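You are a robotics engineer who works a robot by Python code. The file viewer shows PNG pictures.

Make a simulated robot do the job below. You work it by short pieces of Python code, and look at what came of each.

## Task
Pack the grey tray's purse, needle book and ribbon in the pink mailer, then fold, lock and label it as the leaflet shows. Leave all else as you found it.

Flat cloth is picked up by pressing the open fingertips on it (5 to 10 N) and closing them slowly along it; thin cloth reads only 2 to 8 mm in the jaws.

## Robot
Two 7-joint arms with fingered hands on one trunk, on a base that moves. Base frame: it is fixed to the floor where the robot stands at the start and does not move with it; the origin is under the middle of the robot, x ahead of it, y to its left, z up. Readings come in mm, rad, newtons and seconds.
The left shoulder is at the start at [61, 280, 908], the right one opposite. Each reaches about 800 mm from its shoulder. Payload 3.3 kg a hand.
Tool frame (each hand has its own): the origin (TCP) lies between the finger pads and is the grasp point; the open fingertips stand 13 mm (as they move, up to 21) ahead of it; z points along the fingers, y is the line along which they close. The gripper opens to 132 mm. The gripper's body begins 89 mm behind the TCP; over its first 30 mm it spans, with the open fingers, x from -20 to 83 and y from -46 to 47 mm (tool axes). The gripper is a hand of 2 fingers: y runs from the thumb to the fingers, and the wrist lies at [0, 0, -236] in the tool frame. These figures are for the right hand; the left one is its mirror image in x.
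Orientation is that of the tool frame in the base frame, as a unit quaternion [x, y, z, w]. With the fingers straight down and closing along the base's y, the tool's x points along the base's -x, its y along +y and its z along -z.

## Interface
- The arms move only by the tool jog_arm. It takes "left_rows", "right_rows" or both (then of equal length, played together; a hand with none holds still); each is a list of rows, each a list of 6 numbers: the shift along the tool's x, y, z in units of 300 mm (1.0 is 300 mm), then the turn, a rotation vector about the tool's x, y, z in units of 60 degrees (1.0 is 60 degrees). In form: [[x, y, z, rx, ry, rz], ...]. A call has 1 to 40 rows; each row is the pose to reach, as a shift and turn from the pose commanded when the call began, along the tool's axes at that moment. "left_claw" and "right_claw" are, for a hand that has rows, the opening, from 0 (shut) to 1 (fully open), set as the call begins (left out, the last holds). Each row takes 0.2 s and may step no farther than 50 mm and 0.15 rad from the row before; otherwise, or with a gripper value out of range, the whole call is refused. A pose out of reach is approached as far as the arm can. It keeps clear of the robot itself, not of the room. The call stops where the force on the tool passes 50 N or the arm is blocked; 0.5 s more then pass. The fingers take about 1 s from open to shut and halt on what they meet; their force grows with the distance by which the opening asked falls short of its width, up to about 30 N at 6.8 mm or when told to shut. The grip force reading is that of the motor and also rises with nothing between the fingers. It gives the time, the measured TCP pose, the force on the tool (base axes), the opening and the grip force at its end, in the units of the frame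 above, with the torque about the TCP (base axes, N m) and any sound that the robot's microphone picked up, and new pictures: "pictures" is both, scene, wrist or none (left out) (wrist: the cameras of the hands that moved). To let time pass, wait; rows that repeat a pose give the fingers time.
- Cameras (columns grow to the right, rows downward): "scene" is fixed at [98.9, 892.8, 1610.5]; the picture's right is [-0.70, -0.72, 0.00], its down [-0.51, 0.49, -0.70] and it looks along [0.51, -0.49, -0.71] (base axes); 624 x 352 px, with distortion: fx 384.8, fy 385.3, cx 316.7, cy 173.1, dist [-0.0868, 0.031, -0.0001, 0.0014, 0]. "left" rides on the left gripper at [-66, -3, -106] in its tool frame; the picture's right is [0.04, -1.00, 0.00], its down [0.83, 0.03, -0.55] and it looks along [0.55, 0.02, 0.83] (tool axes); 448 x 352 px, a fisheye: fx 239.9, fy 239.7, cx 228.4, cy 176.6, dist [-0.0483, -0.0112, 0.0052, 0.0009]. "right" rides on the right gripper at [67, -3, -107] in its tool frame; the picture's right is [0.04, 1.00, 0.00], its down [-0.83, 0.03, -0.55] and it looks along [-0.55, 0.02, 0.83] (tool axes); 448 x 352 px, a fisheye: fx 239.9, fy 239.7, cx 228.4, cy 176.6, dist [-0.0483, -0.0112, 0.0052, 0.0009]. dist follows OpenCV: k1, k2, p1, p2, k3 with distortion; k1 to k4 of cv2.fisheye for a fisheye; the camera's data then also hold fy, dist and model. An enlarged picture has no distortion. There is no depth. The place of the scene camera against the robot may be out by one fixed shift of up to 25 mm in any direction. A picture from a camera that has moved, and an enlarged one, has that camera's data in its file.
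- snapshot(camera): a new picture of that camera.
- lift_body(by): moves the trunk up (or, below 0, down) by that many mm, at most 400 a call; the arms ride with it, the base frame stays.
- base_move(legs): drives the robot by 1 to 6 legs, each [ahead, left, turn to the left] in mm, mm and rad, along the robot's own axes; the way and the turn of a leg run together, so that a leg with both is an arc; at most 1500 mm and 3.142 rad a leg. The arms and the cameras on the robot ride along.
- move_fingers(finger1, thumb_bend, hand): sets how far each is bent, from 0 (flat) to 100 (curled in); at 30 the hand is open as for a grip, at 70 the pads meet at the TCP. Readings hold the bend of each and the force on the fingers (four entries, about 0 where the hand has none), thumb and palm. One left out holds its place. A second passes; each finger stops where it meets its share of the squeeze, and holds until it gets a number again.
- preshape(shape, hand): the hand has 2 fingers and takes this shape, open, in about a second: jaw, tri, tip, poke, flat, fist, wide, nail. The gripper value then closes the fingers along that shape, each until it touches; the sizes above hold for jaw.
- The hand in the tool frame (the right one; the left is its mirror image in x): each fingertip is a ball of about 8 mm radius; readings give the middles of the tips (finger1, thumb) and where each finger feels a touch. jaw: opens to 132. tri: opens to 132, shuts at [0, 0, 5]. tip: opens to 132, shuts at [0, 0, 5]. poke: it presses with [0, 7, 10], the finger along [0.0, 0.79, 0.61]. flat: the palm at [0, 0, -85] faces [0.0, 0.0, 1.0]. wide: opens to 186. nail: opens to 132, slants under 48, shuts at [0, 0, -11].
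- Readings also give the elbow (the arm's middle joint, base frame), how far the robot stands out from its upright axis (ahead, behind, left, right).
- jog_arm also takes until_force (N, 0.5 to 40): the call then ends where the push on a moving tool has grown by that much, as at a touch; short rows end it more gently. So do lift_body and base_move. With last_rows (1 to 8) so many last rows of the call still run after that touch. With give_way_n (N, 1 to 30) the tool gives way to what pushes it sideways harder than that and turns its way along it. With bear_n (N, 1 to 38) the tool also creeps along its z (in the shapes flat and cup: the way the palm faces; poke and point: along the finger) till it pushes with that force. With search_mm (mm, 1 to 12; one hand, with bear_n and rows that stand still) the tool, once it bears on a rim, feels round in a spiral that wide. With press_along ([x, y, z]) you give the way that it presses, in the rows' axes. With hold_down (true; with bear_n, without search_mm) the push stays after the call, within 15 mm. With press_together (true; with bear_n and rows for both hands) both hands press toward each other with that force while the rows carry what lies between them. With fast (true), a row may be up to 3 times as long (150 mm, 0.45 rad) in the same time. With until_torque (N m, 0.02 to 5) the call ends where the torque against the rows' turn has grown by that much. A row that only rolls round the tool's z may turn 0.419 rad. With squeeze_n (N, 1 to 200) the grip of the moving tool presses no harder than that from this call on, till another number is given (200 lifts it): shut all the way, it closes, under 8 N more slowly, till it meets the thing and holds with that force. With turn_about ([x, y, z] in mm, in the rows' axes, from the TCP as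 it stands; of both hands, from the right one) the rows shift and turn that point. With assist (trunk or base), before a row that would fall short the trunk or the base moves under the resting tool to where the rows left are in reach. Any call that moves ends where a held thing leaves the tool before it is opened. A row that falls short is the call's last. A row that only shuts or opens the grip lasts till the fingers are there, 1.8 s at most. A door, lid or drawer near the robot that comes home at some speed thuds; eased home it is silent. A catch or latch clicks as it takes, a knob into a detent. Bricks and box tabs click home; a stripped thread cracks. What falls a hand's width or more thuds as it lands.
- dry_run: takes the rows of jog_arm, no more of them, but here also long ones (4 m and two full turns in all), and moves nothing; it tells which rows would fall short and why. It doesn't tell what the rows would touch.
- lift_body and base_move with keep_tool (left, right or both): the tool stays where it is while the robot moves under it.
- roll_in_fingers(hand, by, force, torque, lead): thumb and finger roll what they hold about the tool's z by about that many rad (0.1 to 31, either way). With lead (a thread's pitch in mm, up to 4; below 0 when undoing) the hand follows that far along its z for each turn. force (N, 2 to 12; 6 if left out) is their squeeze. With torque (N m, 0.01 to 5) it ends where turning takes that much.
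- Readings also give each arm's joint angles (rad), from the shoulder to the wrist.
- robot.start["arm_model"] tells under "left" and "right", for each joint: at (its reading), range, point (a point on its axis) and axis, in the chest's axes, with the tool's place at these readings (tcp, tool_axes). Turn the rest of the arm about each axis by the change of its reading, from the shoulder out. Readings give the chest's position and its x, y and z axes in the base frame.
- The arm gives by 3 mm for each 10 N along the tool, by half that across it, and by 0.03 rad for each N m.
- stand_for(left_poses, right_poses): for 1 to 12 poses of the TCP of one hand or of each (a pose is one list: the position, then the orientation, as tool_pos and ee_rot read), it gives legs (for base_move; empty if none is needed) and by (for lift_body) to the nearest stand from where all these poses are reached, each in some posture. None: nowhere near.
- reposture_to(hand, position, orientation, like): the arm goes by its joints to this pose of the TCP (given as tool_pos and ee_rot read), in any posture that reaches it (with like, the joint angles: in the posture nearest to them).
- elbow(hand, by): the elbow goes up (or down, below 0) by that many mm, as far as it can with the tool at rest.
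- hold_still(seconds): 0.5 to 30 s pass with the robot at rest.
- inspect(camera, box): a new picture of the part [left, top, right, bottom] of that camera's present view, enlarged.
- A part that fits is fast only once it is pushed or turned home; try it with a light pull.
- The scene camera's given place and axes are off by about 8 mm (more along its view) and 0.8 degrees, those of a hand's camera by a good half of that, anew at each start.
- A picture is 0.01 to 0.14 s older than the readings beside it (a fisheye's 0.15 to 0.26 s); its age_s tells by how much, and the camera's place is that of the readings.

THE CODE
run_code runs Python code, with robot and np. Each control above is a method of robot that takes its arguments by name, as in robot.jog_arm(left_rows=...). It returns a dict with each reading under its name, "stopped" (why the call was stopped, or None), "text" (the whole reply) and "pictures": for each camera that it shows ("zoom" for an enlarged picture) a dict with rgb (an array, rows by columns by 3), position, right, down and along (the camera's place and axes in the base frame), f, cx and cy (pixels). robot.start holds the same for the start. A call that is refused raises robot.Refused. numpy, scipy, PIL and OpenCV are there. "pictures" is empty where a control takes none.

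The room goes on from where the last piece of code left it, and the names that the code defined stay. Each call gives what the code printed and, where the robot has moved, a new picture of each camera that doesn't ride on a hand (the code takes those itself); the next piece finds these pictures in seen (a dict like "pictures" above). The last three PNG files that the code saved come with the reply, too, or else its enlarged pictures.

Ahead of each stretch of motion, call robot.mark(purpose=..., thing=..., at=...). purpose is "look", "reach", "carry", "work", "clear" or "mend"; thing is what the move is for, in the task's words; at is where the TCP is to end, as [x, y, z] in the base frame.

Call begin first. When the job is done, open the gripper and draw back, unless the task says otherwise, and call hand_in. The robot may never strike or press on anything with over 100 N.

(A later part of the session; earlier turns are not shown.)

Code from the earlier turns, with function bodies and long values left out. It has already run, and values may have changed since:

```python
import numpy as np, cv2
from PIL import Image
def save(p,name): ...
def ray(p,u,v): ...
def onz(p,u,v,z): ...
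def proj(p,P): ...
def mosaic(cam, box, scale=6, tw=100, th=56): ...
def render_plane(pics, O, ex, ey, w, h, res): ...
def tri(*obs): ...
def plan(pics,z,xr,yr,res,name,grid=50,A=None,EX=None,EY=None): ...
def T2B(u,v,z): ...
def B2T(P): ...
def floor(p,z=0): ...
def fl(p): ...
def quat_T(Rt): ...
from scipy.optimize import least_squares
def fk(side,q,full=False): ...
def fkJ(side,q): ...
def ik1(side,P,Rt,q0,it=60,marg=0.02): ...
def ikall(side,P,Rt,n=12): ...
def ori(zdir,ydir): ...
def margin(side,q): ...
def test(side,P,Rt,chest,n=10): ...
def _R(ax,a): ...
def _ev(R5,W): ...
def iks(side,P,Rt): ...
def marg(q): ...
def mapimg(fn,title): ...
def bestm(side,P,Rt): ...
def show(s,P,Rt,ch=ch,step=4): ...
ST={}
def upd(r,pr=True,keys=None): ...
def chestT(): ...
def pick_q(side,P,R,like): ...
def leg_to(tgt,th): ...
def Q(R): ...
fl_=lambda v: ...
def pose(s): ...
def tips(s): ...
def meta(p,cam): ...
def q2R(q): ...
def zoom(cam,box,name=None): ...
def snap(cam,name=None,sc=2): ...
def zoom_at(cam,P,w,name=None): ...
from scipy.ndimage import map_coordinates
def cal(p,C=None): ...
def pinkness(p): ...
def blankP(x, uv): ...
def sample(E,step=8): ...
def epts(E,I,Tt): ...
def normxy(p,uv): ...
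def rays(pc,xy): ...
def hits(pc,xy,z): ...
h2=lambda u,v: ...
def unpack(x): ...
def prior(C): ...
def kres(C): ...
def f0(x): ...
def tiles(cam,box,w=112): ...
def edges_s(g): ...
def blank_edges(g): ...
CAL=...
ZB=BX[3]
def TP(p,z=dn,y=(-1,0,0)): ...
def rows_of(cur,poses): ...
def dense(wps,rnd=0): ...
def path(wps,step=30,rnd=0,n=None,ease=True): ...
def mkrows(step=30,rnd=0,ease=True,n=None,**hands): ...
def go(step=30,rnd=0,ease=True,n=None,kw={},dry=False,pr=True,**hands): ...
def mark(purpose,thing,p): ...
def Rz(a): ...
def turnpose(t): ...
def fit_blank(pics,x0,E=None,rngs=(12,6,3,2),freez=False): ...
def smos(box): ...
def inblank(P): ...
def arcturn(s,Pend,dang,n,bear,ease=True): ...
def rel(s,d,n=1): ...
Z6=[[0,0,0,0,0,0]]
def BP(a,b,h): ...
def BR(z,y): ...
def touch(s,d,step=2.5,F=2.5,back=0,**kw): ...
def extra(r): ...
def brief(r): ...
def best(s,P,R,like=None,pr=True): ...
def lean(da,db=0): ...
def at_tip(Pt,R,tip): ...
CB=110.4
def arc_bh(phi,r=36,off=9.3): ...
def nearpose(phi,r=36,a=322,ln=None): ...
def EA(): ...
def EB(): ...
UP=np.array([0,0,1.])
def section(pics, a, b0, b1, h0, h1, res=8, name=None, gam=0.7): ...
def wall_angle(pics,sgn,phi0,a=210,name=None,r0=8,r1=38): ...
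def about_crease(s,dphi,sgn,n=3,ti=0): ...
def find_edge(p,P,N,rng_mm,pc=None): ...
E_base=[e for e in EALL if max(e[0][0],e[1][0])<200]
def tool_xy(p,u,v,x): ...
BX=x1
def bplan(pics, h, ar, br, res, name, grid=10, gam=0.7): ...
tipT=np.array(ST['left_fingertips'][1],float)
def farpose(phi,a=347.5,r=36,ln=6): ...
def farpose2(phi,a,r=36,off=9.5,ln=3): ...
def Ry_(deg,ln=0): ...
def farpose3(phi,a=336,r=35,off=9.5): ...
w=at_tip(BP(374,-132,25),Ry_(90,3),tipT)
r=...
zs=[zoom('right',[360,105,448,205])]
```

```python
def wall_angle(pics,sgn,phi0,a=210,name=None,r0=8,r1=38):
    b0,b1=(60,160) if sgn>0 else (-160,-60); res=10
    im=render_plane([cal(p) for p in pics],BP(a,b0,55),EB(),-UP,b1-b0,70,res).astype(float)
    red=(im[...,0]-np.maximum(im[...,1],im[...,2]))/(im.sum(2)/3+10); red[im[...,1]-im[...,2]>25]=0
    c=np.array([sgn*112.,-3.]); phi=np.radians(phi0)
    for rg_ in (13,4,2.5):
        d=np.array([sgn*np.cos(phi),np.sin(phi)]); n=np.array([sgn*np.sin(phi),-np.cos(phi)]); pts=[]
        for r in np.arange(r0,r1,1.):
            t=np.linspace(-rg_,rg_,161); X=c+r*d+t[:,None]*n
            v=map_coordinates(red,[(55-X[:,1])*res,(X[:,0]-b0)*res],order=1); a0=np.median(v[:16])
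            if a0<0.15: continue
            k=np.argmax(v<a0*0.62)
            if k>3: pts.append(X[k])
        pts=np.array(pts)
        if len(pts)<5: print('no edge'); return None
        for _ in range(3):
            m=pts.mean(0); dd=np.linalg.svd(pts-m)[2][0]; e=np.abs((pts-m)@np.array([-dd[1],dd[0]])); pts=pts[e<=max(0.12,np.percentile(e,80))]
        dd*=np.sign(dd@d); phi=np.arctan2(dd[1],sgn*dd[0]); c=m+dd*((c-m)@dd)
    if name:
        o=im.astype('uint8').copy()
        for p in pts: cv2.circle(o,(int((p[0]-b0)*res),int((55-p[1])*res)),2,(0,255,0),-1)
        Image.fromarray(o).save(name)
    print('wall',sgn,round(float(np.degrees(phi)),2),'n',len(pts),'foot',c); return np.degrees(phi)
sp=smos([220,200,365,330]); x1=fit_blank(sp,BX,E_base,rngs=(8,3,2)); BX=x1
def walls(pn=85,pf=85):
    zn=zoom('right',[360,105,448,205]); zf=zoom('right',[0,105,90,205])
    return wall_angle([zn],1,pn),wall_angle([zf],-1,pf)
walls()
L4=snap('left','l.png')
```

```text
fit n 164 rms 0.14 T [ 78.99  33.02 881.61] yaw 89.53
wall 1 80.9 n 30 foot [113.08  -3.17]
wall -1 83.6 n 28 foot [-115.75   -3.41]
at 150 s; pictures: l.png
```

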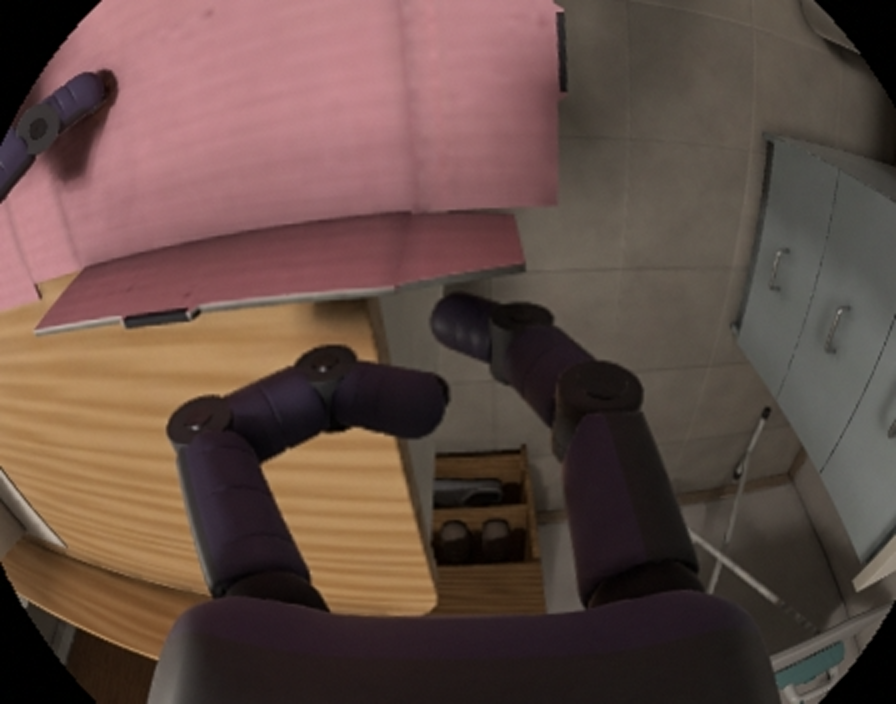

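```python
P,R=pose('right'); mark('work','pink mailer',P)
r=upd(robot.jog_arm(right_rows=Z6*2,bear_n=20,press_along=fl_(R.T@[0,0,-1]),hold_down=True))
def setwall(sgn,a=326):
    fp=lambda phi:at_tip(BP(a,sgn*arc_bh(phi,35,10)[0],arc_bh(phi,35,10)[1]),Ry_(90,0),tipT)
    return fp
fp=setwall(-1)
mark('work','pink mailer side wall',fp(143))
r=go(left=[at_tip(BP(360,-131,28),Ry_(90,2),tipT),at_tip(BP(332,-128,31),Ry_(90,0),tipT)]+[fp(p) for p in (86,98,110,122,134,144)],step=10,rnd=5)
print(inblank(tips('left')[1]))
zs=[zoom('right',[20,105,115,205])]; wall_angle(zs,-1,141,r0=14)
```

```text
t 150.5 stopped: None
  left T [218.7 398.7 909.9] F [-0.6  0.4 -0.3] open 0.0 ff 0.1 0.0 q [ 1.53  0.17 -2.    0.79 -1.18  0.24  0.67]
  right T [ 82.  274.3 896.3] F [-1.  -3.4 19.4] open 61.0 ff 12.1 6.8 q [ 1.48 -0.13 -2.13  1.25 -0.45  0.14 -0.08]
t 153.0 stopped: None
  left T [172.2 357.6 917. ] F [8.6 2.1 5. ] open 0.0 ff 0.1 8.8 q [ 1.55  0.22 -1.9   1.12 -1.25  0.1   0.95]
  right T [ 82.1 274.2 896.7] F [-1.7 -3.  21.1] open 60.3 ff 12.7 8.6 q [ 1.48 -0.13 -2.13  1.24 -0.45  0.15 -0.09]
  >> left_touch: [-, [-5.5, 3.8, 14.7]]
  >> right_still pressing with: 20
  >> right_touch: [[5.0, 39.1, 14.6], [5.2, -43.0, 13.8]]
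[324.32 -90.37  30.98]
wall -1 139.26 n 24 foot [-110.73   -4.48]
at 153 s; pictures: scene, 364_zoom.png
```

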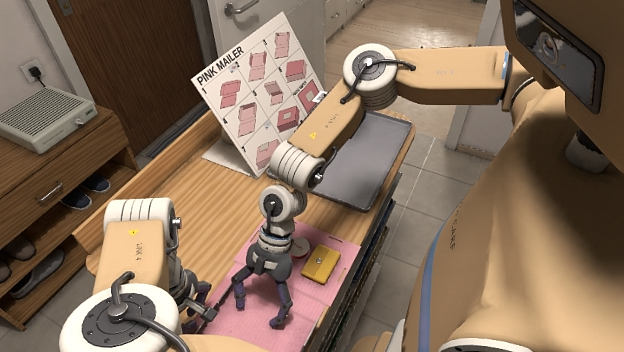

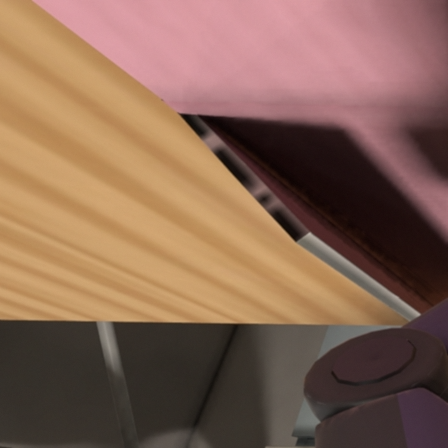

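```python
r=upd(robot.hold_still(seconds=10)); extra(r)
zs=[zoom('right',[20,105,115,205])]; wall_angle(zs,-1,141,r0=14)
w=at_tip(BP(326,-126,38),Ry_(90,0),tipT)
mark('clear','pink mailer side wall',w)
r=go(left=[fp(120),fp(100),w],step=12,rnd=5)
print(inblank(tips('left')[1]))
sp=smos([220,200,365,330]); BX=fit_blank(sp,BX,E_base,rngs=(8,3,2))
walls()
L4=snap('left','l.png')
```

```text
t 163.0 stopped: None
  left T [173.5 356.8 917.5] F [ 6.5 -0.1  4.9] open 0.0 ff 0.0 8.5 q [ 1.55  0.22 -1.9   1.12 -1.25  0.1   0.95]
  right T [ 81.8 274.2 896.8] F [-3.1 -2.6 20.7] open 60.2 ff 12.0 8.9 q [ 1.48 -0.13 -2.13  1.24 -0.45  0.14 -0.08]
  >> left_mean force: [7.32, 3.13, 4.87]
  >> left_touch: [-, [-4.8, 2.3, 13.9]]
  >> right_mean force: [-1.26, -3.62, 20.75]
  >> right_still pressing with: 20
  >> right_touch: [[5.6, 39.0, 14.0], [5.7, -43.5, 13.8]]
wall -1 141.12 n 24 foot [-110.62   -4.7 ]
t 165.1 stopped: None
  left T [204.  357.5 921.4] F [0.1 0.6 0.6] open 0.0 ff 0.0 0.0 q [ 1.54  0.04 -2.02  0.71 -1.25  0.31  0.74]
  right T [ 81.8 274.3 896.6] F [-2.3 -1.7 20.3] open 60.3 ff 12.7 7.4 q [ 1.48 -0.13 -2.13  1.24 -0.45  0.15 -0.09]
  >> right_still pressing with: 20
  >> right_touch: [[5.7, 38.5, 14.4], [4.6, -42.4, 14.8]]
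[ 325.16 -121.85   34.39]
fit n 164 rms 0.14 T [ 79.11  33.24 881.61] yaw 89.59
wall 1 80.82 n 30 foot [113.03  -3.16]
wall -1 86.76 n 29 foot [-115.58   -3.2 ]
at 165 s; pictures: scene, l.png
```

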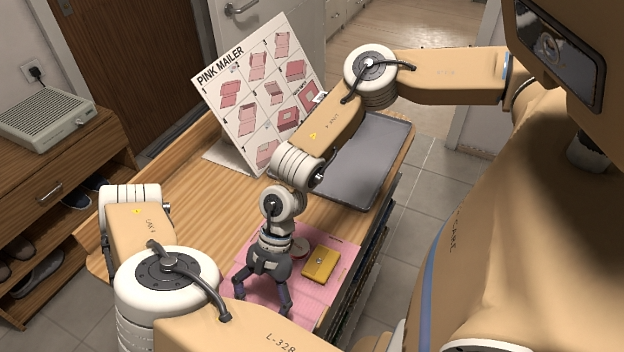

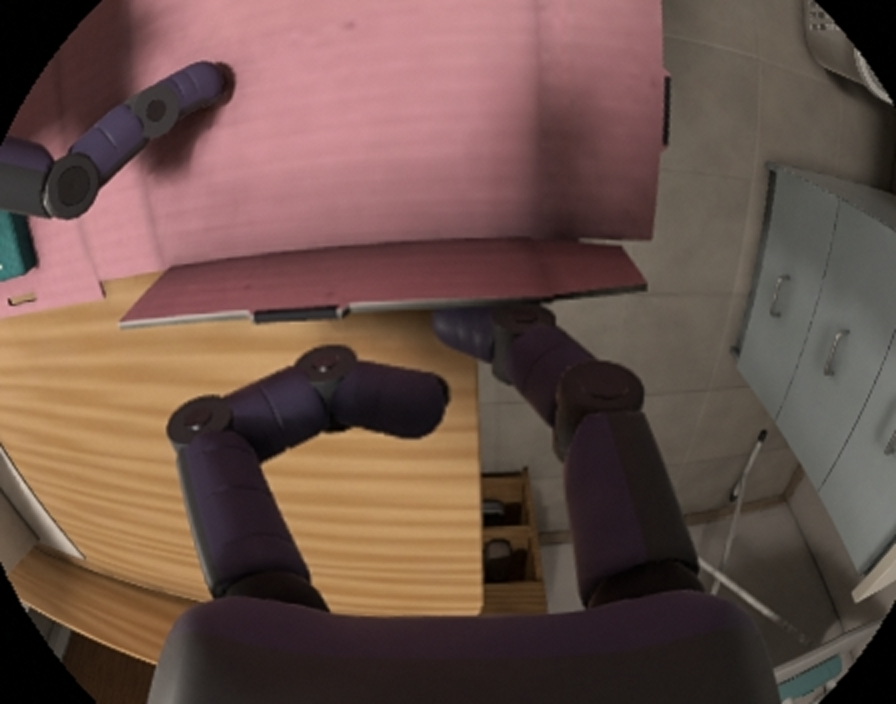

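```python
zn=zoom('right',[352,105,448,225],'a.png'); zf=zoom('right',[0,105,96,225],'b.png'); zc=zoom('right',[140,180,330,235],'c.png')
Lt=tiles('left',[50,100,330,175])
bplan(Lt,0,(190,400),(-160,-90),5,'d.png')
im=np.hstack([zf['rgb'],zn['rgb']]); Image.fromarray(cv2.resize(im,None,fx=1.8,fy=1.8,interpolation=cv2.INTER_CUBIC)).save('e.png')
print(inblank(cal(Lt[0])['position']),inblank(cal(zn)['position']))
```

```text
[326.85 -51.53 154.24] [126.41  -6.81  69.53]
at 165 s; pictures: c.png, d.png, e.png
```

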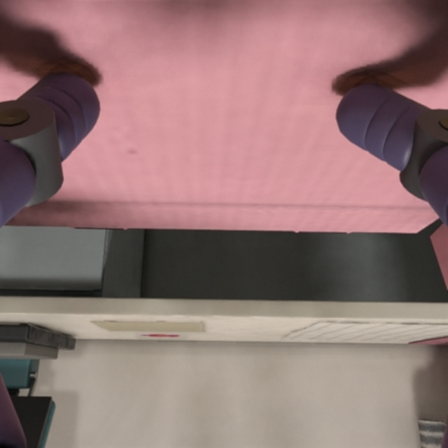

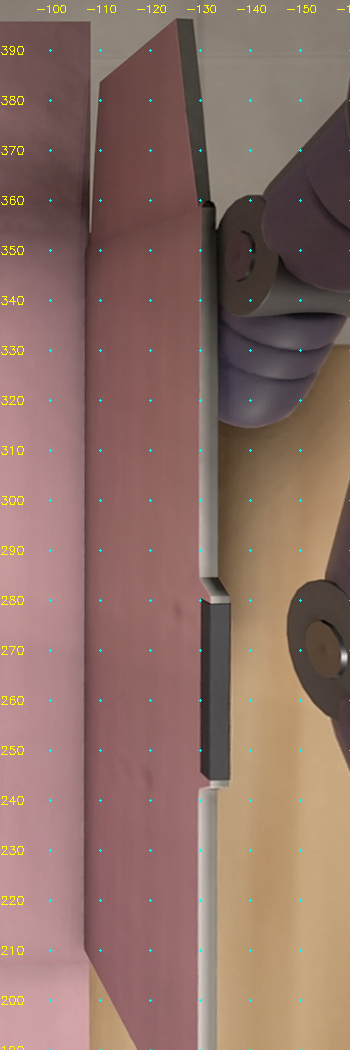

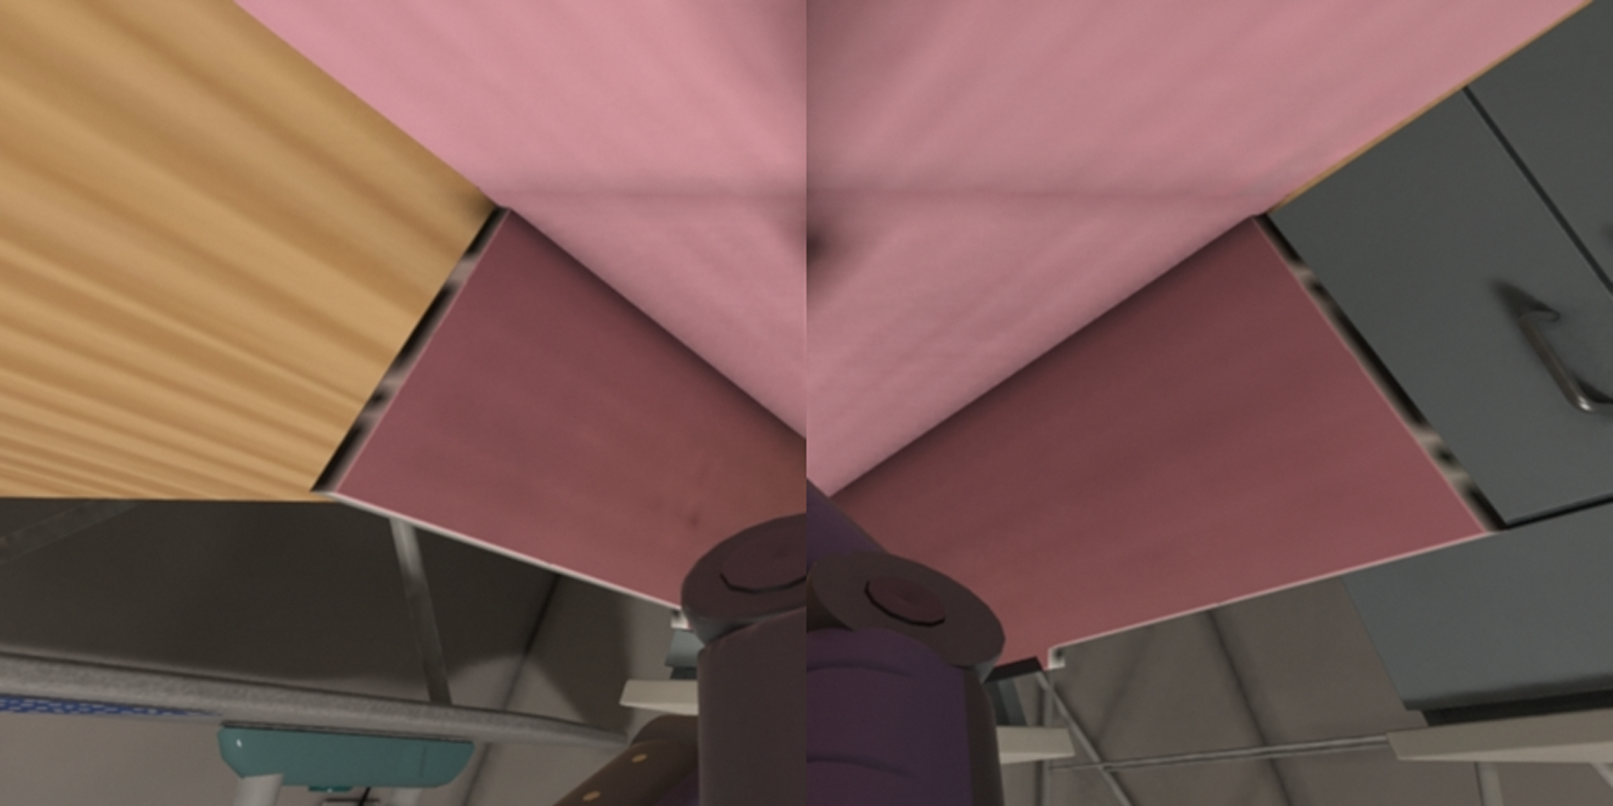

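```python
def px18(u,v): return ((u+.5)/1.8-.5,(v+.5)/1.8-.5)
ob=[(zf,-1,'foot',px18(510,208),True),(zf,-1,'top',px18(337,493),True),(zf,-1,'top',px18(680,605),False),(zf,-1,'foot',px18(806,440),False),
    (zn,1,'foot',px18(449,217),True),(zn,1,'top',px18(681,533),True),(zn,1,'top',px18(245,646),False),(zn,1,'foot',px18(24,497),False)]
def ff(x):
    C={'right':CAL['right']+x[:6]}; r=[]
    for p,s,k,uv,pt in ob:
        pc=cal(p,C); f=np.radians(x[6] if s>0 else x[7]); t=1.3
        rr=43.1 if k=='top' else t*(1-np.cos(f))/np.sin(f)
        b=CB+rr*np.cos(f)-t*np.sin(f); h=-t+rr*np.sin(f)+t*np.cos(f); P=BP(207.5,s*b,h); d=rays(pc,normxy(p,uv))[0]
        if pt: r+=list(np.cross(P-pc['position'],d))
        else:
            n=np.cross(d,EA()); r.append((P-pc['position'])@n/np.linalg.norm(n))
    return np.r_[np.array(r)/0.1,x[:3]/3,x[3:6]/0.01]
s=least_squares(ff,np.r_[np.zeros(6),81,87]); print(s.x[:3],np.degrees(s.x[3:6]),s.x[6:],s.cost)
```

```text
[1.08 2.89 0.15] [ 0.05  0.07 -0.03] [81.42 87.66] 8.908103858025425
at 165 s; pictures: none, as the robot has not moved
```

```python
mark('work','pink mailer side wall',fp(145))
def fpx(phi,sgn,a=326,off=10,r=35,dh=0): 
    b,h=arc_bh(phi,r,off); return at_tip(BP(a,sgn*b,h+dh),Ry_(90,0),tipT)
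r=go(left=[fpx(p,-1) for p in (96,110,122,134)]+[fpx(143,-1,dh=-2)],step=9)
print(inblank(tips('left')[1]))
zs=[zoom('right',[20,105,115,205])]; wall_angle(zs,-1,141,r0=14)
r=upd(robot.hold_still(seconds=30)); extra(r)
zs=[zoom('right',[20,105,115,205])]; wall_angle(zs,-1,141,r0=14)
w=at_tip(BP(326,-124,58),Ry_(90,0),tipT)
mark('clear','pink mailer side wall',w)
r=go(left=[fpx(120,-1),fpx(100,-1),at_tip(BP(326,-126,38),Ry_(90,0),tipT),w],step=14,rnd=8)
print(inblank(tips('left')[1]))
sp=smos([220,200,365,330]); BX=fit_blank(sp,BX,E_base,rngs=(8,3,2))
walls(); L4=snap('left','l.png')
```

```text
t 166.8 stopped: None
  left T [172.  358.9 916. ] F [11.   0.5  6.4] open 0.0 ff 0.0 11.3 q [ 1.54  0.23 -1.87  1.12 -1.26  0.08  0.94]
  right T [ 81.8 274.3 896.7] F [-2.7 -2.4 22.4] open 60.1 ff 13.3 7.9 q [ 1.48 -0.13 -2.13  1.24 -0.45  0.15 -0.09]
  >> left_touch: [-, [-4.9, 3.3, 13.1]]
  >> right_still pressing with: 20
  >> right_touch: [[5.2, 39.1, 14.5], [4.6, -42.7, 13.6]]
[325.26 -90.69  30.38]
wall -1 141.77 n 24 foot [-111.21   -4.01]
t 196.8 stopped: None
  left T [167.4 357.8 914.6] F [3.2 0.8 6.3] open 0.0 ff 0.0 7.1 q [ 1.53  0.22 -1.87  1.12 -1.26  0.09  0.94]
  right T [ 81.4 274.3 896.9] F [-2.8 -1.4 19.8] open 60.6 ff 10.5 8.7 q [ 1.48 -0.13 -2.13  1.24 -0.45  0.14 -0.09]
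  >> left_mean force: [3.8, 1.69, 6.63]
  >> left_touch: [-, [-5.3, 2.6, 13.9]]
  >> right_mean force: [-2.42, -2.7, 20.37]
  >> right_still pressing with: 20
  >> right_touch: [[4.9, 39.1, 14.5], [4.3, -41.8, 13.1]]
wall -1 143.91 n 24 foot [-110.17   -5.51]
t 198.6 stopped: None
  left T [205.8 355.8 945.3] F [0.4 0.1 0.6] open 0.0 ff 0.0 0.0 q [ 1.58  0.06 -1.96  0.75 -1.3   0.29  0.74]
  right T [ 81.  275.1 897.6] F [-3.6 -2.  21.1] open 59.9 ff 12.4 8.1 q [ 1.48 -0.13 -2.13  1.24 -0.45  0.15 -0.09]
  >> right_still pressing with: 20
  >> right_touch: [[5.2, 39.1, 15.2], [5.6, -43.7, 14.3]]
[ 323.9  -124.46   59.09]
fit n 168 rms 0.14 T [ 83.35  32.83 881.61] yaw 91.17
wall 1 80.62 n 30 foot [110.61  -2.77]
wall -1 86.43 n 30 foot [-115.13   -3.18]
at 199 s; pictures: scene, l.png
```

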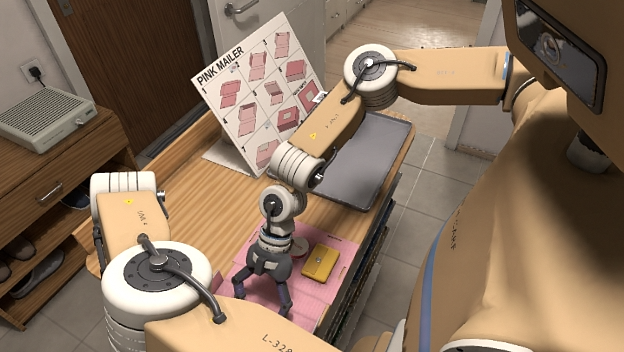

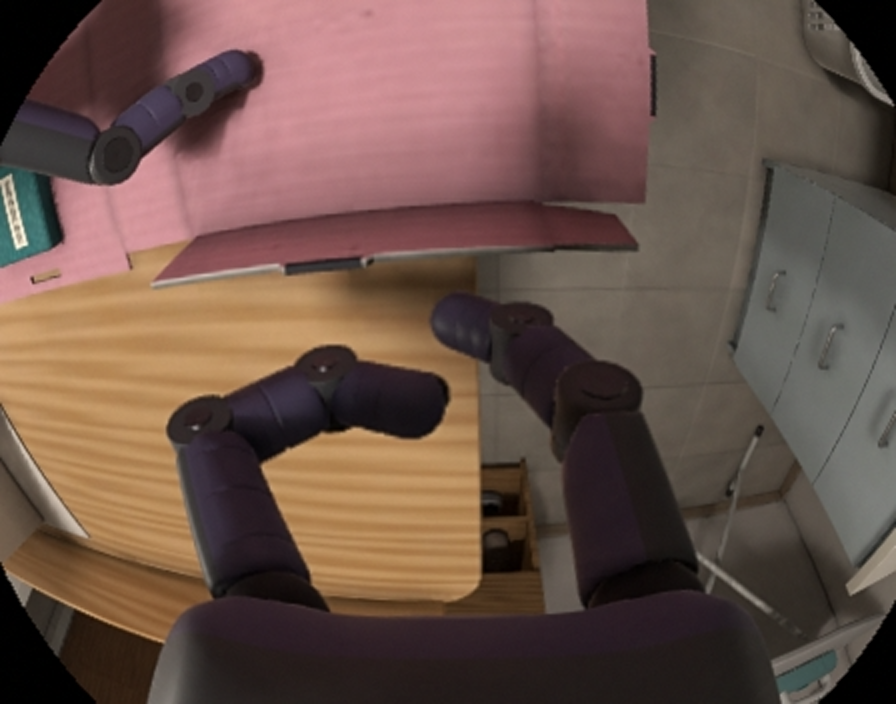

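```python
def earpose(psi,sgn,rho=22,off=9.3,h=24,b0=111.7):
    f=np.radians(psi); defl=np.interp(psi,[0,30,60,90,140],[0,3,3.5,0,-5])
    a=352.5+rho*np.cos(f)+off*np.sin(f); i=rho*np.sin(f)-off*np.cos(f)+defl
    return at_tip(BP(a,sgn*(b0-i),h),Ry_(90,0),tipT)
w=at_tip(BP(376,-126,24),Ry_(90,2),tipT)
mark('reach','pink mailer ear',w)
r=go(left=[at_tip(BP(366,-130,40),Ry_(90,2),tipT),w],step=16,rnd=10)
print(inblank(tips('left')[1]))
mark('work','pink mailer ear',earpose(135,-1))
r=go(left=[earpose(p,-1) for p in range(15,136,15)],step=8)
print(inblank(tips('left')[1]))
L4=snap('left','l.png')
```

```text
t 201.1 stopped: None
  left T [201.8 411.5 909.8] F [ 0.3  0.6 -0.5] open 0.0 ff 0.1 0.0 q [ 1.52  0.27 -1.92  0.94 -1.22  0.14  0.76]
  right T [ 81.1 275.4 897.1] F [-3.3 -1.6 20.5] open 60.4 ff 14.6 6.3 q [ 1.48 -0.13 -2.13  1.24 -0.45  0.15 -0.09]
  >> right_still pressing with: 20
  >> right_touch: [[5.3, 38.5, 13.7], [5.5, -42.6, 13.2]]
[ 376.55 -126.43   23.59]
t 203.6 stopped: None
  left T [169.4 375.5 912.6] F [ 1.5 -0.1  0.2] open 0.0 ff 0.1 1.9 q [ 1.53  0.27 -1.88  1.14 -1.25  0.08  0.94]
  right T [ 80.7 273.4 897. ] F [-4.  -2.3 18.2] open 60.4 ff 11.6 6.0 q [ 1.48 -0.13 -2.13  1.24 -0.45  0.15 -0.09]
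  >> left_touch: [-, [-5.0, 10.1, 9.9]]
  >> right_still pressing with: 20
  >> right_touch: [[4.6, 38.6, 13.7], [5.2, -41.7, 12.6]]
[335.28 -93.57  28.97]
at 204 s; pictures: scene, l.png
```

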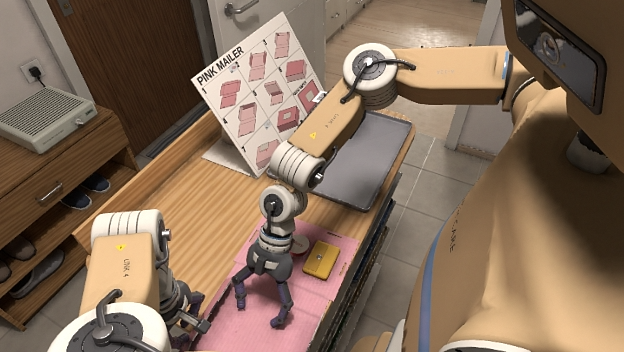

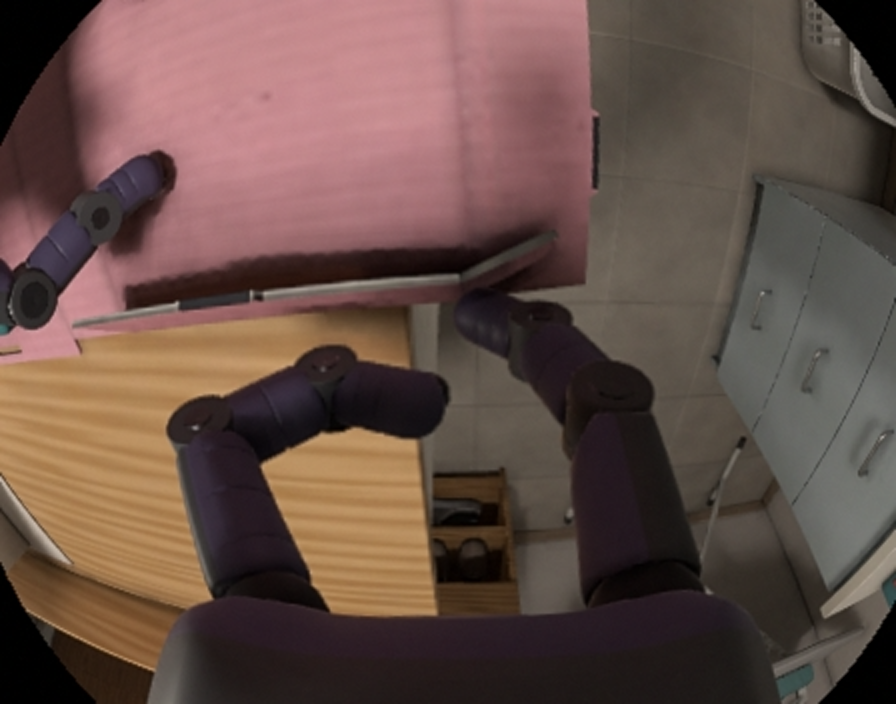

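```python
print(ST['left_fingertips'],ST['left_bend'],inblank(ST['left_tool_pos']))
L4=snap('left','l.png'); zl_=zoom('left',[180,80,310,200],'a.png')
zs=[zoom('right',[10,105,105,205])]; wall_angle(zs,-1,120,r0=14)
r=robot.snapshot(camera='right'); upd(r); print(ST['left_fingertips'])
```

```text
[[0.3, 11.6, -33.3], [0.5, 5.6, 2.0]] [81.0, 93.0] [340.87 -93.07  30.99]
wall -1 123.66 n 24 foot [-109.42   -4.7 ]
t None stopped: None
Traceback (most recent call last):
  File "code65", line 5, in <module>
    r=robot.snapshot(camera='right'); upd(r); print(ST['left_fingertips'])
                                      ~~~^^^
  File "code15", line 6, in upd
    if pr: brief(r)
           ~~~~~^^^
  File "code34", line 13, in brief
    print(' ',s,'T',B2T(r[s+'_tool_pos']).round(1),'F',(RT.T@np.array(r[s+'_contact_force'])).round(1),'open',r[s+'_opening'],'ff',r[s+'_finger forces'][0],r[s+'_finger forces'][4],'q',np.array(r[s+'_joint angles']))
                        ~^^^^^^^^^^^^^^^
KeyError: 'left_tool_pos'
at 204 s; pictures: l.png, a.png
```

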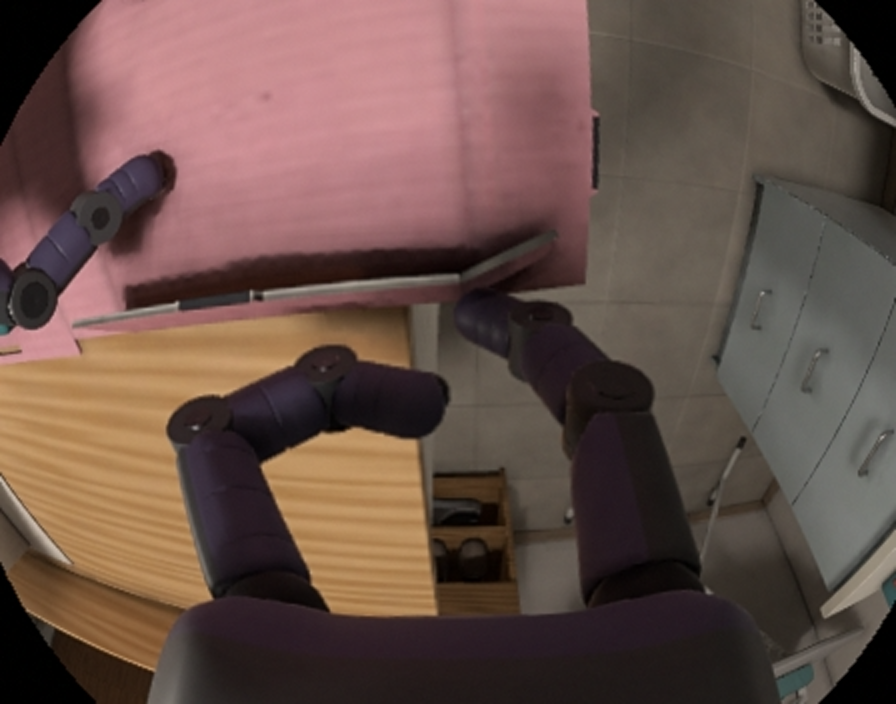

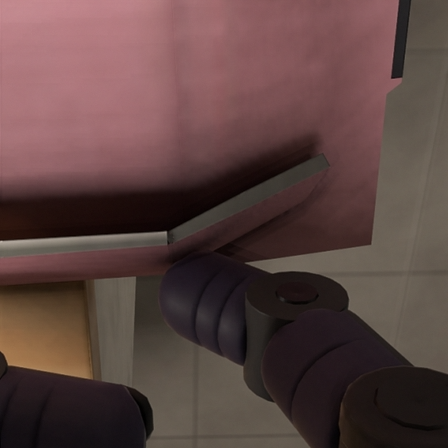

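```python
w=at_tip(BP(381,-123,12),Ry_(90,1),tipT)
mark('mend','pink mailer ear',w)
r=go(left=[at_tip(BP(345,-112,32),Ry_(90,0),tipT),at_tip(BP(358,-128,26),Ry_(90,0),tipT),at_tip(BP(378,-128,15),Ry_(90,1),tipT),w],step=12,rnd=6)
print(inblank(tips('left')[1]),ST['left_fingertips'])
walls()
L4=snap('left','l.png')
Lt=tiles('left',[150,60,330,200]); bplan(Lt,36,(330,400),(-140,-70),8,'a.png');
```

```text
t 205.7 stopped: None
  left T [196.3 414.4 896.3] F [-0.8 -0.8  0.9] open 0.0 ff 0.0 0.0 q [ 1.5   0.27 -1.94  0.93 -1.19  0.16  0.75]
  right T [ 80.7 273.6 897. ] F [-4.6 -5.3 19.2] open 60.4 ff 12.3 7.4 q [ 1.48 -0.13 -2.13  1.23 -0.45  0.16 -0.09]
  >> right_still pressing with: 20
  >> right_touch: [[5.6, 38.7, 13.9], [5.1, -43.1, 12.8]]
[ 378.93 -120.69    9.28] [[0.3, 11.6, -33.3], [-0.2, 0.2, 5.4]]
no edge
wall -1 86.4 n 28 foot [-112.54   -3.03]
at 206 s; pictures: scene, l.png, a.png
```

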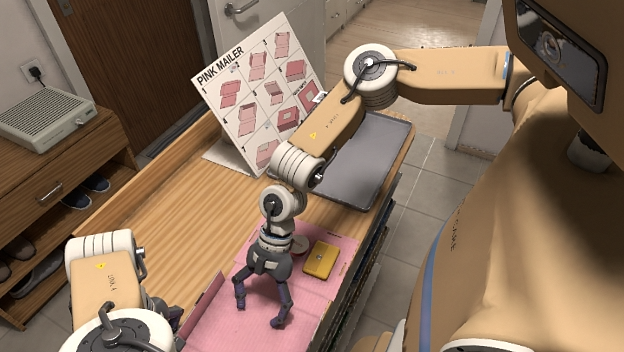

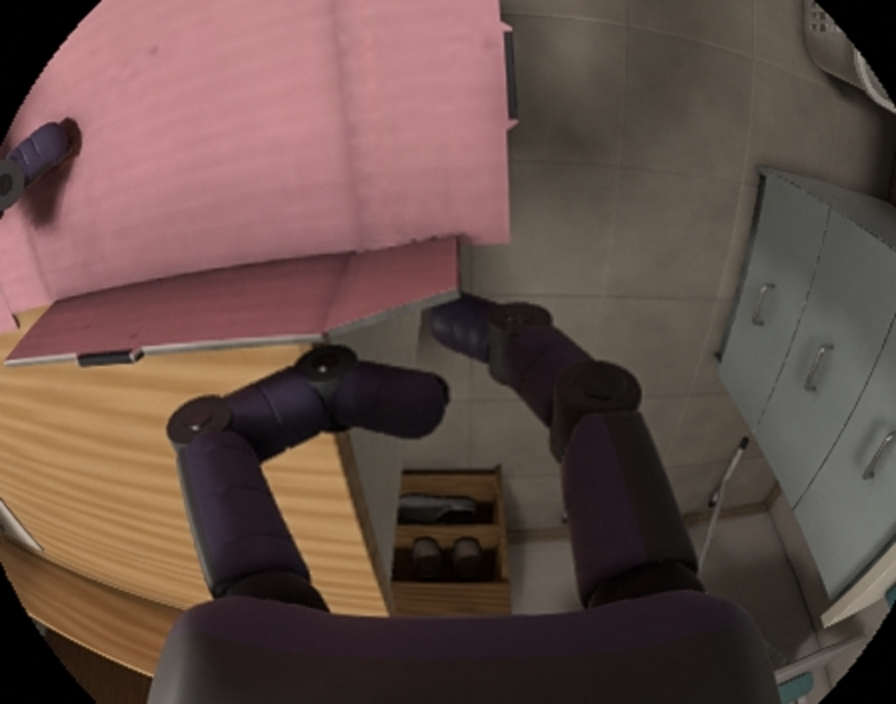

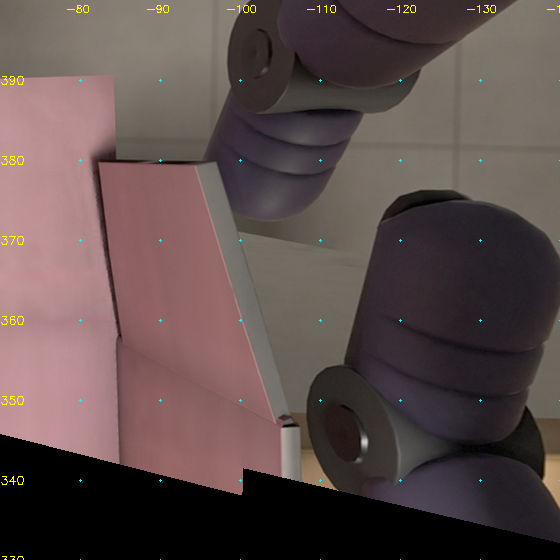

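```python
sp=smos([220,200,365,330]); BX=fit_blank(sp,BX,E_base,rngs=(14,8,3,2))
walls()
Lt=tiles('left',[100,0,330,200]); bplan(Lt,0.7,(300,410),(-150,-20),7,'a.png'); bplan(Lt,36,(330,400),(-140,-70),8,'b.png');
print(inblank(tips('left')[1]),[inblank(t) for t in tips('right')])
plan([cal(p) for p in smos([150,200,365,350])],ZB,(-100,300),(-20,460),2,'plan.png',grid=50);
```

```text
fit n 168 rms 0.2 T [ 87.63  27.24 881.61] yaw 93.01
wall 1 80.81 n 21 foot [110.6   -2.78]
wall -1 86.19 n 27 foot [-112.14   -3.01]
[ 380.67 -128.8     9.28] [array([252.73,  31.5 ,  11.79]), array([245.96, -44.1 ,  11.94])]
at 206 s; pictures: a.png, b.png, plan.png
```

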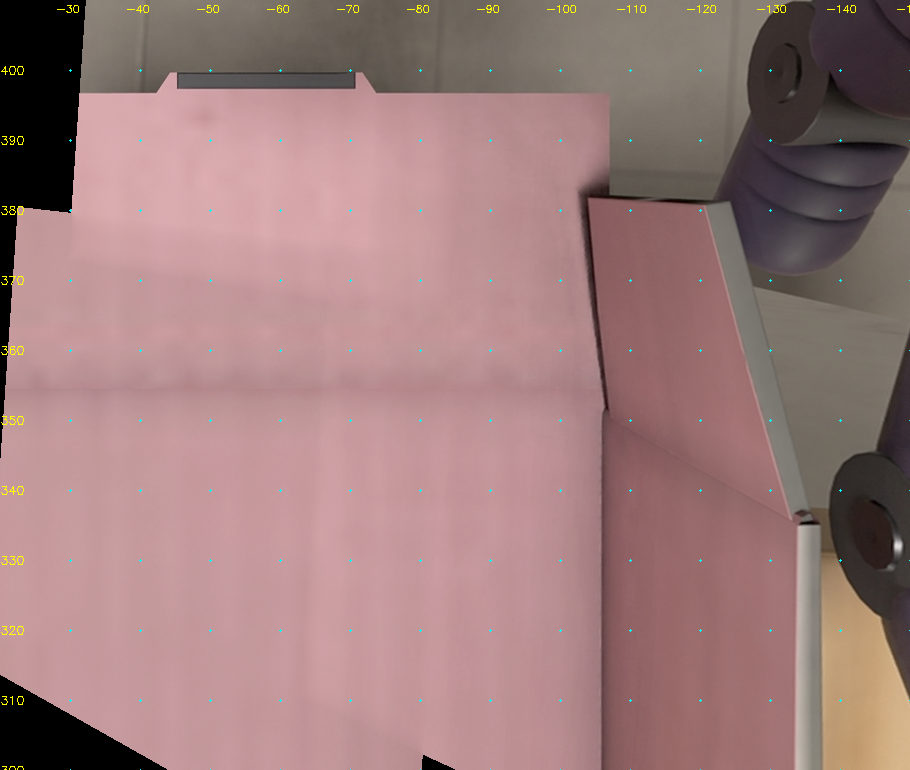

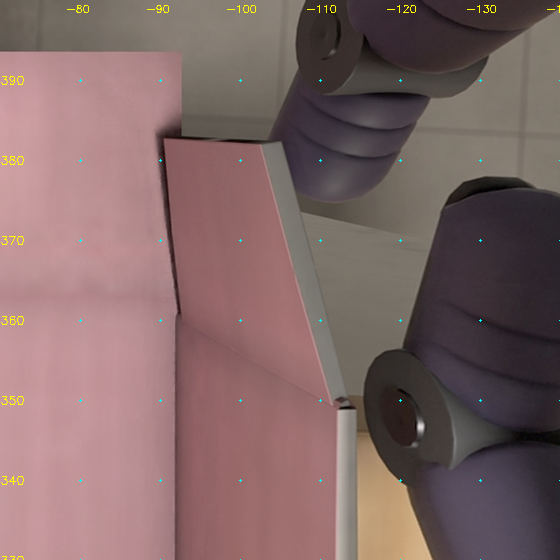

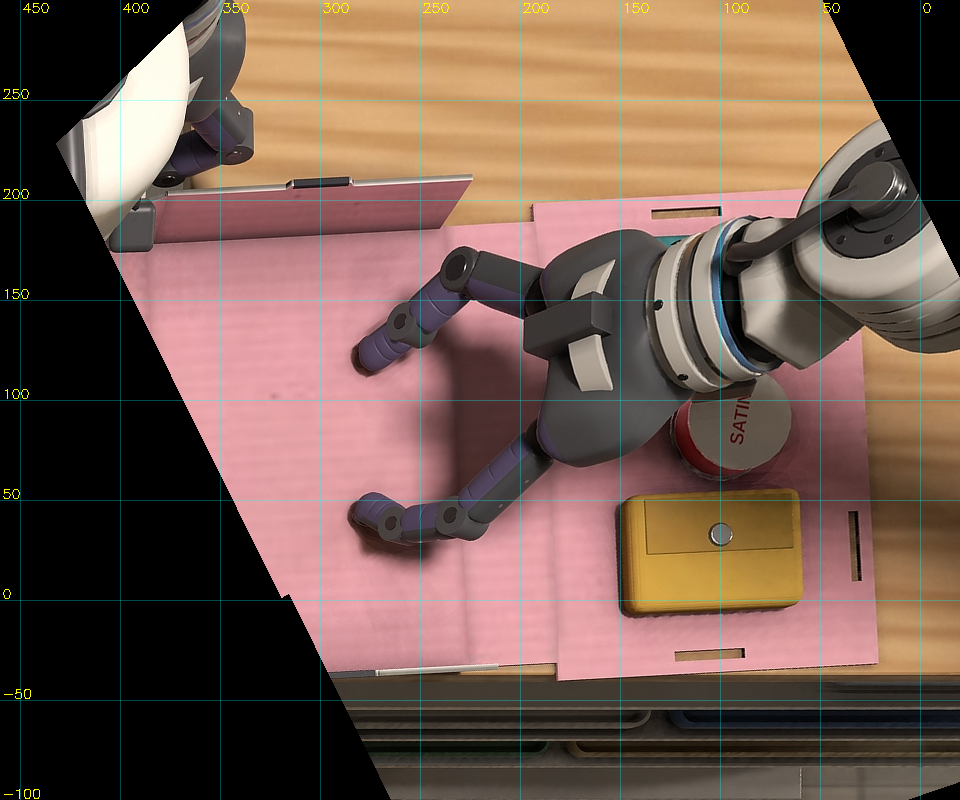

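```python
def earpose(psi,sgn,h=12,b0=109.5,a0=351.8,off=9):
    f=np.radians(psi); defl=np.interp(psi,[0,30,60,90,140],[0,1,1.5,0,-2]); rho=np.interp(psi,[0,60,140],[28,26,23])
    a=a0+rho*np.cos(f)+off*np.sin(f); i=rho*np.sin(f)-off*np.cos(f)+defl
    return at_tip(BP(a,sgn*(b0-i),h),Ry_(90,0),tipT)
mark('work','pink mailer ear',earpose(135,-1))
r=go(left=[earpose(p,-1) for p in (10,20,30,45,60,75)],step=5,ease=False,kw=dict(until_force=5))
print(inblank(tips('left')[1]),ST['left_fingertips'])
walls(pf=95)
L4=snap('left','l.png')
```

```text
t 207.8 stopped: stopped in row 8 (left hand): the force on the tool changed by as much as was asked; the commanded pose now lies on the row's line, as far along as the tool got
  left T [169.9 410.6 901.9] F [2.  1.6 0.5] open 0.0 ff 0.7 1.7 q [ 1.5   0.35 -1.87  1.14 -1.24  0.07  0.9 ]
  right T [ 80.5 273.7 897.1] F [-2.7 -4.8 21.9] open 60.3 ff 11.6 10.0 q [ 1.48 -0.13 -2.13  1.24 -0.45  0.15 -0.09]
  >> left_touch: [[-7.1, 32.0, -19.9], [-4.9, 2.0, 13.4]]
  >> right_still pressing with: 20
  >> right_touch: [[5.1, 38.3, 14.3], [5.8, -43.8, 13.7]]
[ 378.33 -102.07   14.89] [[0.3, 11.6, -33.3], [-0.2, 0.2, 5.4]]
wall 1 80.83 n 20 foot [114.17  -3.32]
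wall -1 112.81 n 30 foot [-112.62   -2.74]
at 208 s; pictures: scene, l.png
```

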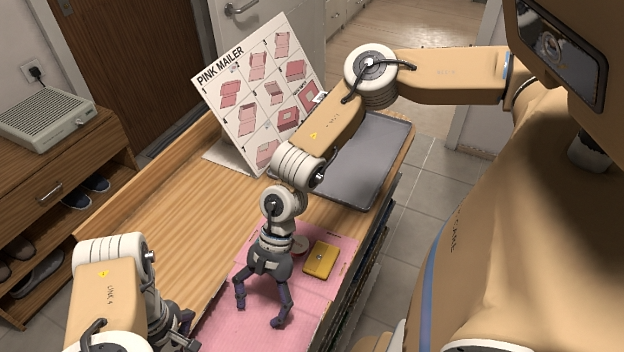

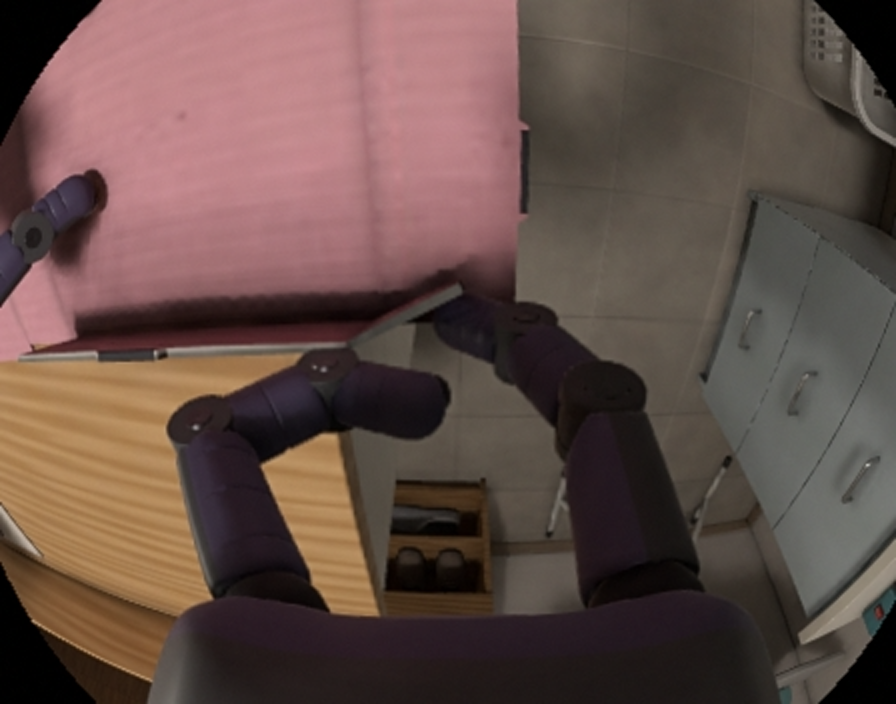

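```python
def earpose(psi,sgn,h=13,b0=110,a0=351.8,off=9):
    f=np.radians(psi); defl=np.interp(psi,[0,30,60,90,140],[0,1,1.5,0,-2]); rho=np.interp(psi,[0,60,140],[27,26,23])
    a=a0+rho*np.cos(f)+off*np.sin(f); i=rho*np.sin(f)-off*np.cos(f)+defl
    yaw=np.interp(psi,[0,20,100],[40,40,90]); yaw=yaw if sgn<0 else 180-yaw
    return at_tip(BP(a,sgn*(b0-i),h),Ry_(yaw,0),tipT)
w=earpose(3,-1)
mark('mend','pink mailer ear',w)
r=go(left=[at_tip(BP(381,-121,24),Ry_(80,0),tipT),at_tip(BP(381,-122,22),Ry_(42,0),tipT),w],step=18,rnd=8)
print(inblank(tips('left')[1]),ST['left_fingertips']); walls()
mark('work','pink mailer ear',earpose(135,-1))
r=go(left=[earpose(p,-1) for p in (15,25,35,45,60)],step=7,ease=False,kw=dict(until_force=5))
print(inblank(tips('left')[1]),ST['left_fingertips'])
walls(pf=95)
L4=snap('left','l.png')
```

```text
t 211.5 stopped: None
  left T [183.1 411.  899.1] F [ 0.8  0.6 -0.7] open 0.0 ff 0.0 0.4 q [ 1.57  0.28 -2.08  1.07 -1.1   0.23  0.05]
  right T [ 80.7 273.8 897.2] F [-3.5 -4.2 21.4] open 60.0 ff 12.7 8.9 q [ 1.48 -0.13 -2.13  1.24 -0.45  0.15 -0.09]
  >> left_touch: [-, [-4.5, 7.1, 3.7]]
  >> right_still pressing with: 20
  >> right_touch: [[5.0, 39.1, 13.3], [4.6, -43.2, 14.3]]
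[ 378.23 -115.18   12.09] [[0.3, 11.6, -33.3], [-0.2, 0.2, 5.4]]
wall 1 80.8 n 20 foot [113.84  -3.28]
wall -1 86.35 n 27 foot [-114.39   -3.15]
t 215.1 stopped: None
  left T [156.1 402.9 897.5] F [ 0.7  1.  -0.4] open 0.0 ff 0.1 1.4 q [ 1.52  0.36 -1.93  1.24 -1.2   0.07  0.55]
  right T [ 80.7 273.8 897.2] F [-4.  -4.6 20.7] open 60.0 ff 12.5 8.5 q [ 1.48 -0.13 -2.13  1.24 -0.45  0.15 -0.09]
  >> left_touch: [-, [0.0, 5.6, 5.1]]
  >> right_still pressing with: 20
  >> right_touch: [[4.1, 38.7, 13.3], [5.2, -42.7, 14.4]]
[371.45 -87.82  10.49] [[0.3, 11.6, -33.3], [-0.2, 0.2, 5.4]]
wall 1 80.74 n 20 foot [113.67  -3.25]
wall -1 93.91 n 30 foot [-113.81   -2.87]
at 215 s; pictures: scene, l.png
```

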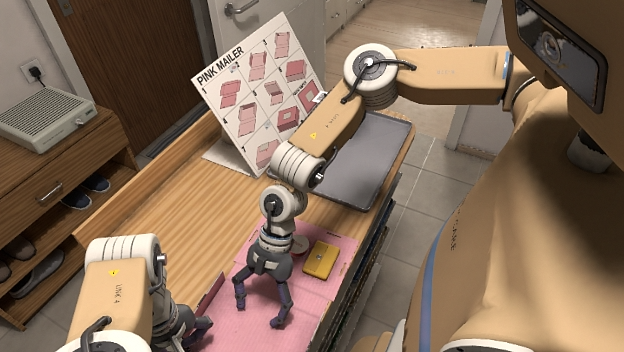

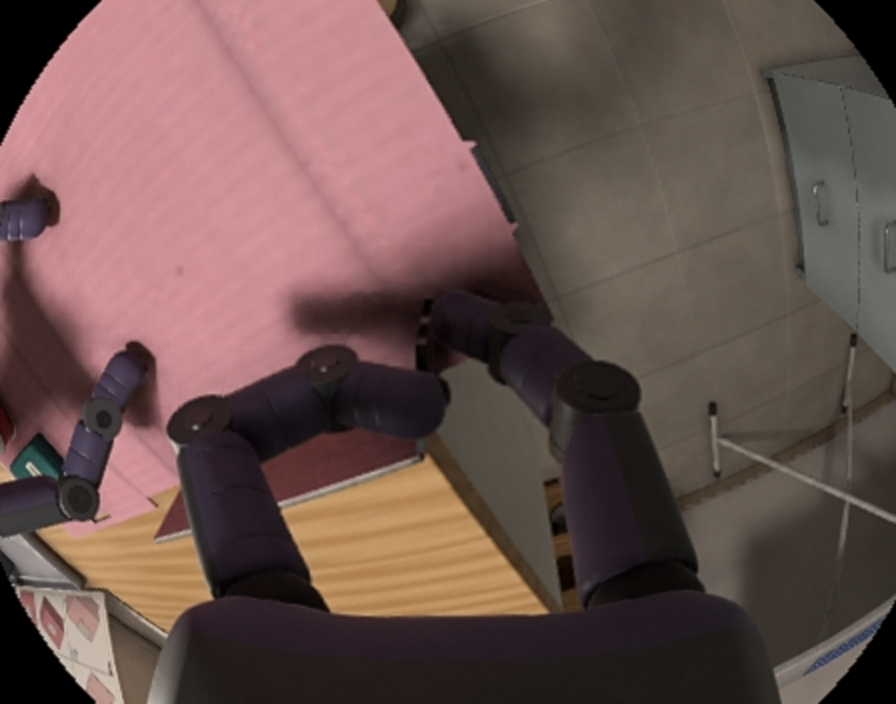

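```python
r=go(left=[earpose(p,-1,h=h_) for p,h_ in ((75,14),(90,15),(105,16),(120,16),(132,16),(142,16))],step=7,ease=False,kw=dict(until_force=4))
print(inblank(tips('left')[1]),ST['left_fingertips'])
walls(pf=80)
L4=snap('left','l.png')
Lt=tiles('left',[150,90,330,230]); bplan(Lt,37,(310,380),(-140,-70),8,'a.png');
```

```text
t 219.3 stopped: None
  left T [159.5 368.8 904.9] F [-0.1  1.8  0.7] open 0.0 ff 0.0 1.1 q [ 1.5   0.27 -1.85  1.17 -1.26  0.04  0.99]
  right T [ 80.6 274.  897. ] F [-4.2 -4.8 21.1] open 60.0 ff 13.2 7.5 q [ 1.48 -0.13 -2.13  1.23 -0.45  0.15 -0.09]
  >> left_touch: [-, [4.8, 4.6, 6.3]]
  >> right_still pressing with: 20
  >> right_touch: [[4.9, 38.8, 14.3], [3.9, -42.5, 13.1]]
[337.07 -89.51  17.89] [[0.3, 11.6, -33.3], [-0.2, 0.2, 5.4]]
wall 1 80.74 n 20 foot [113.42  -3.22]
wall -1 78.37 n 23 foot [-114.78   -3.56]
at 220 s; pictures: scene, l.png, a.png
```

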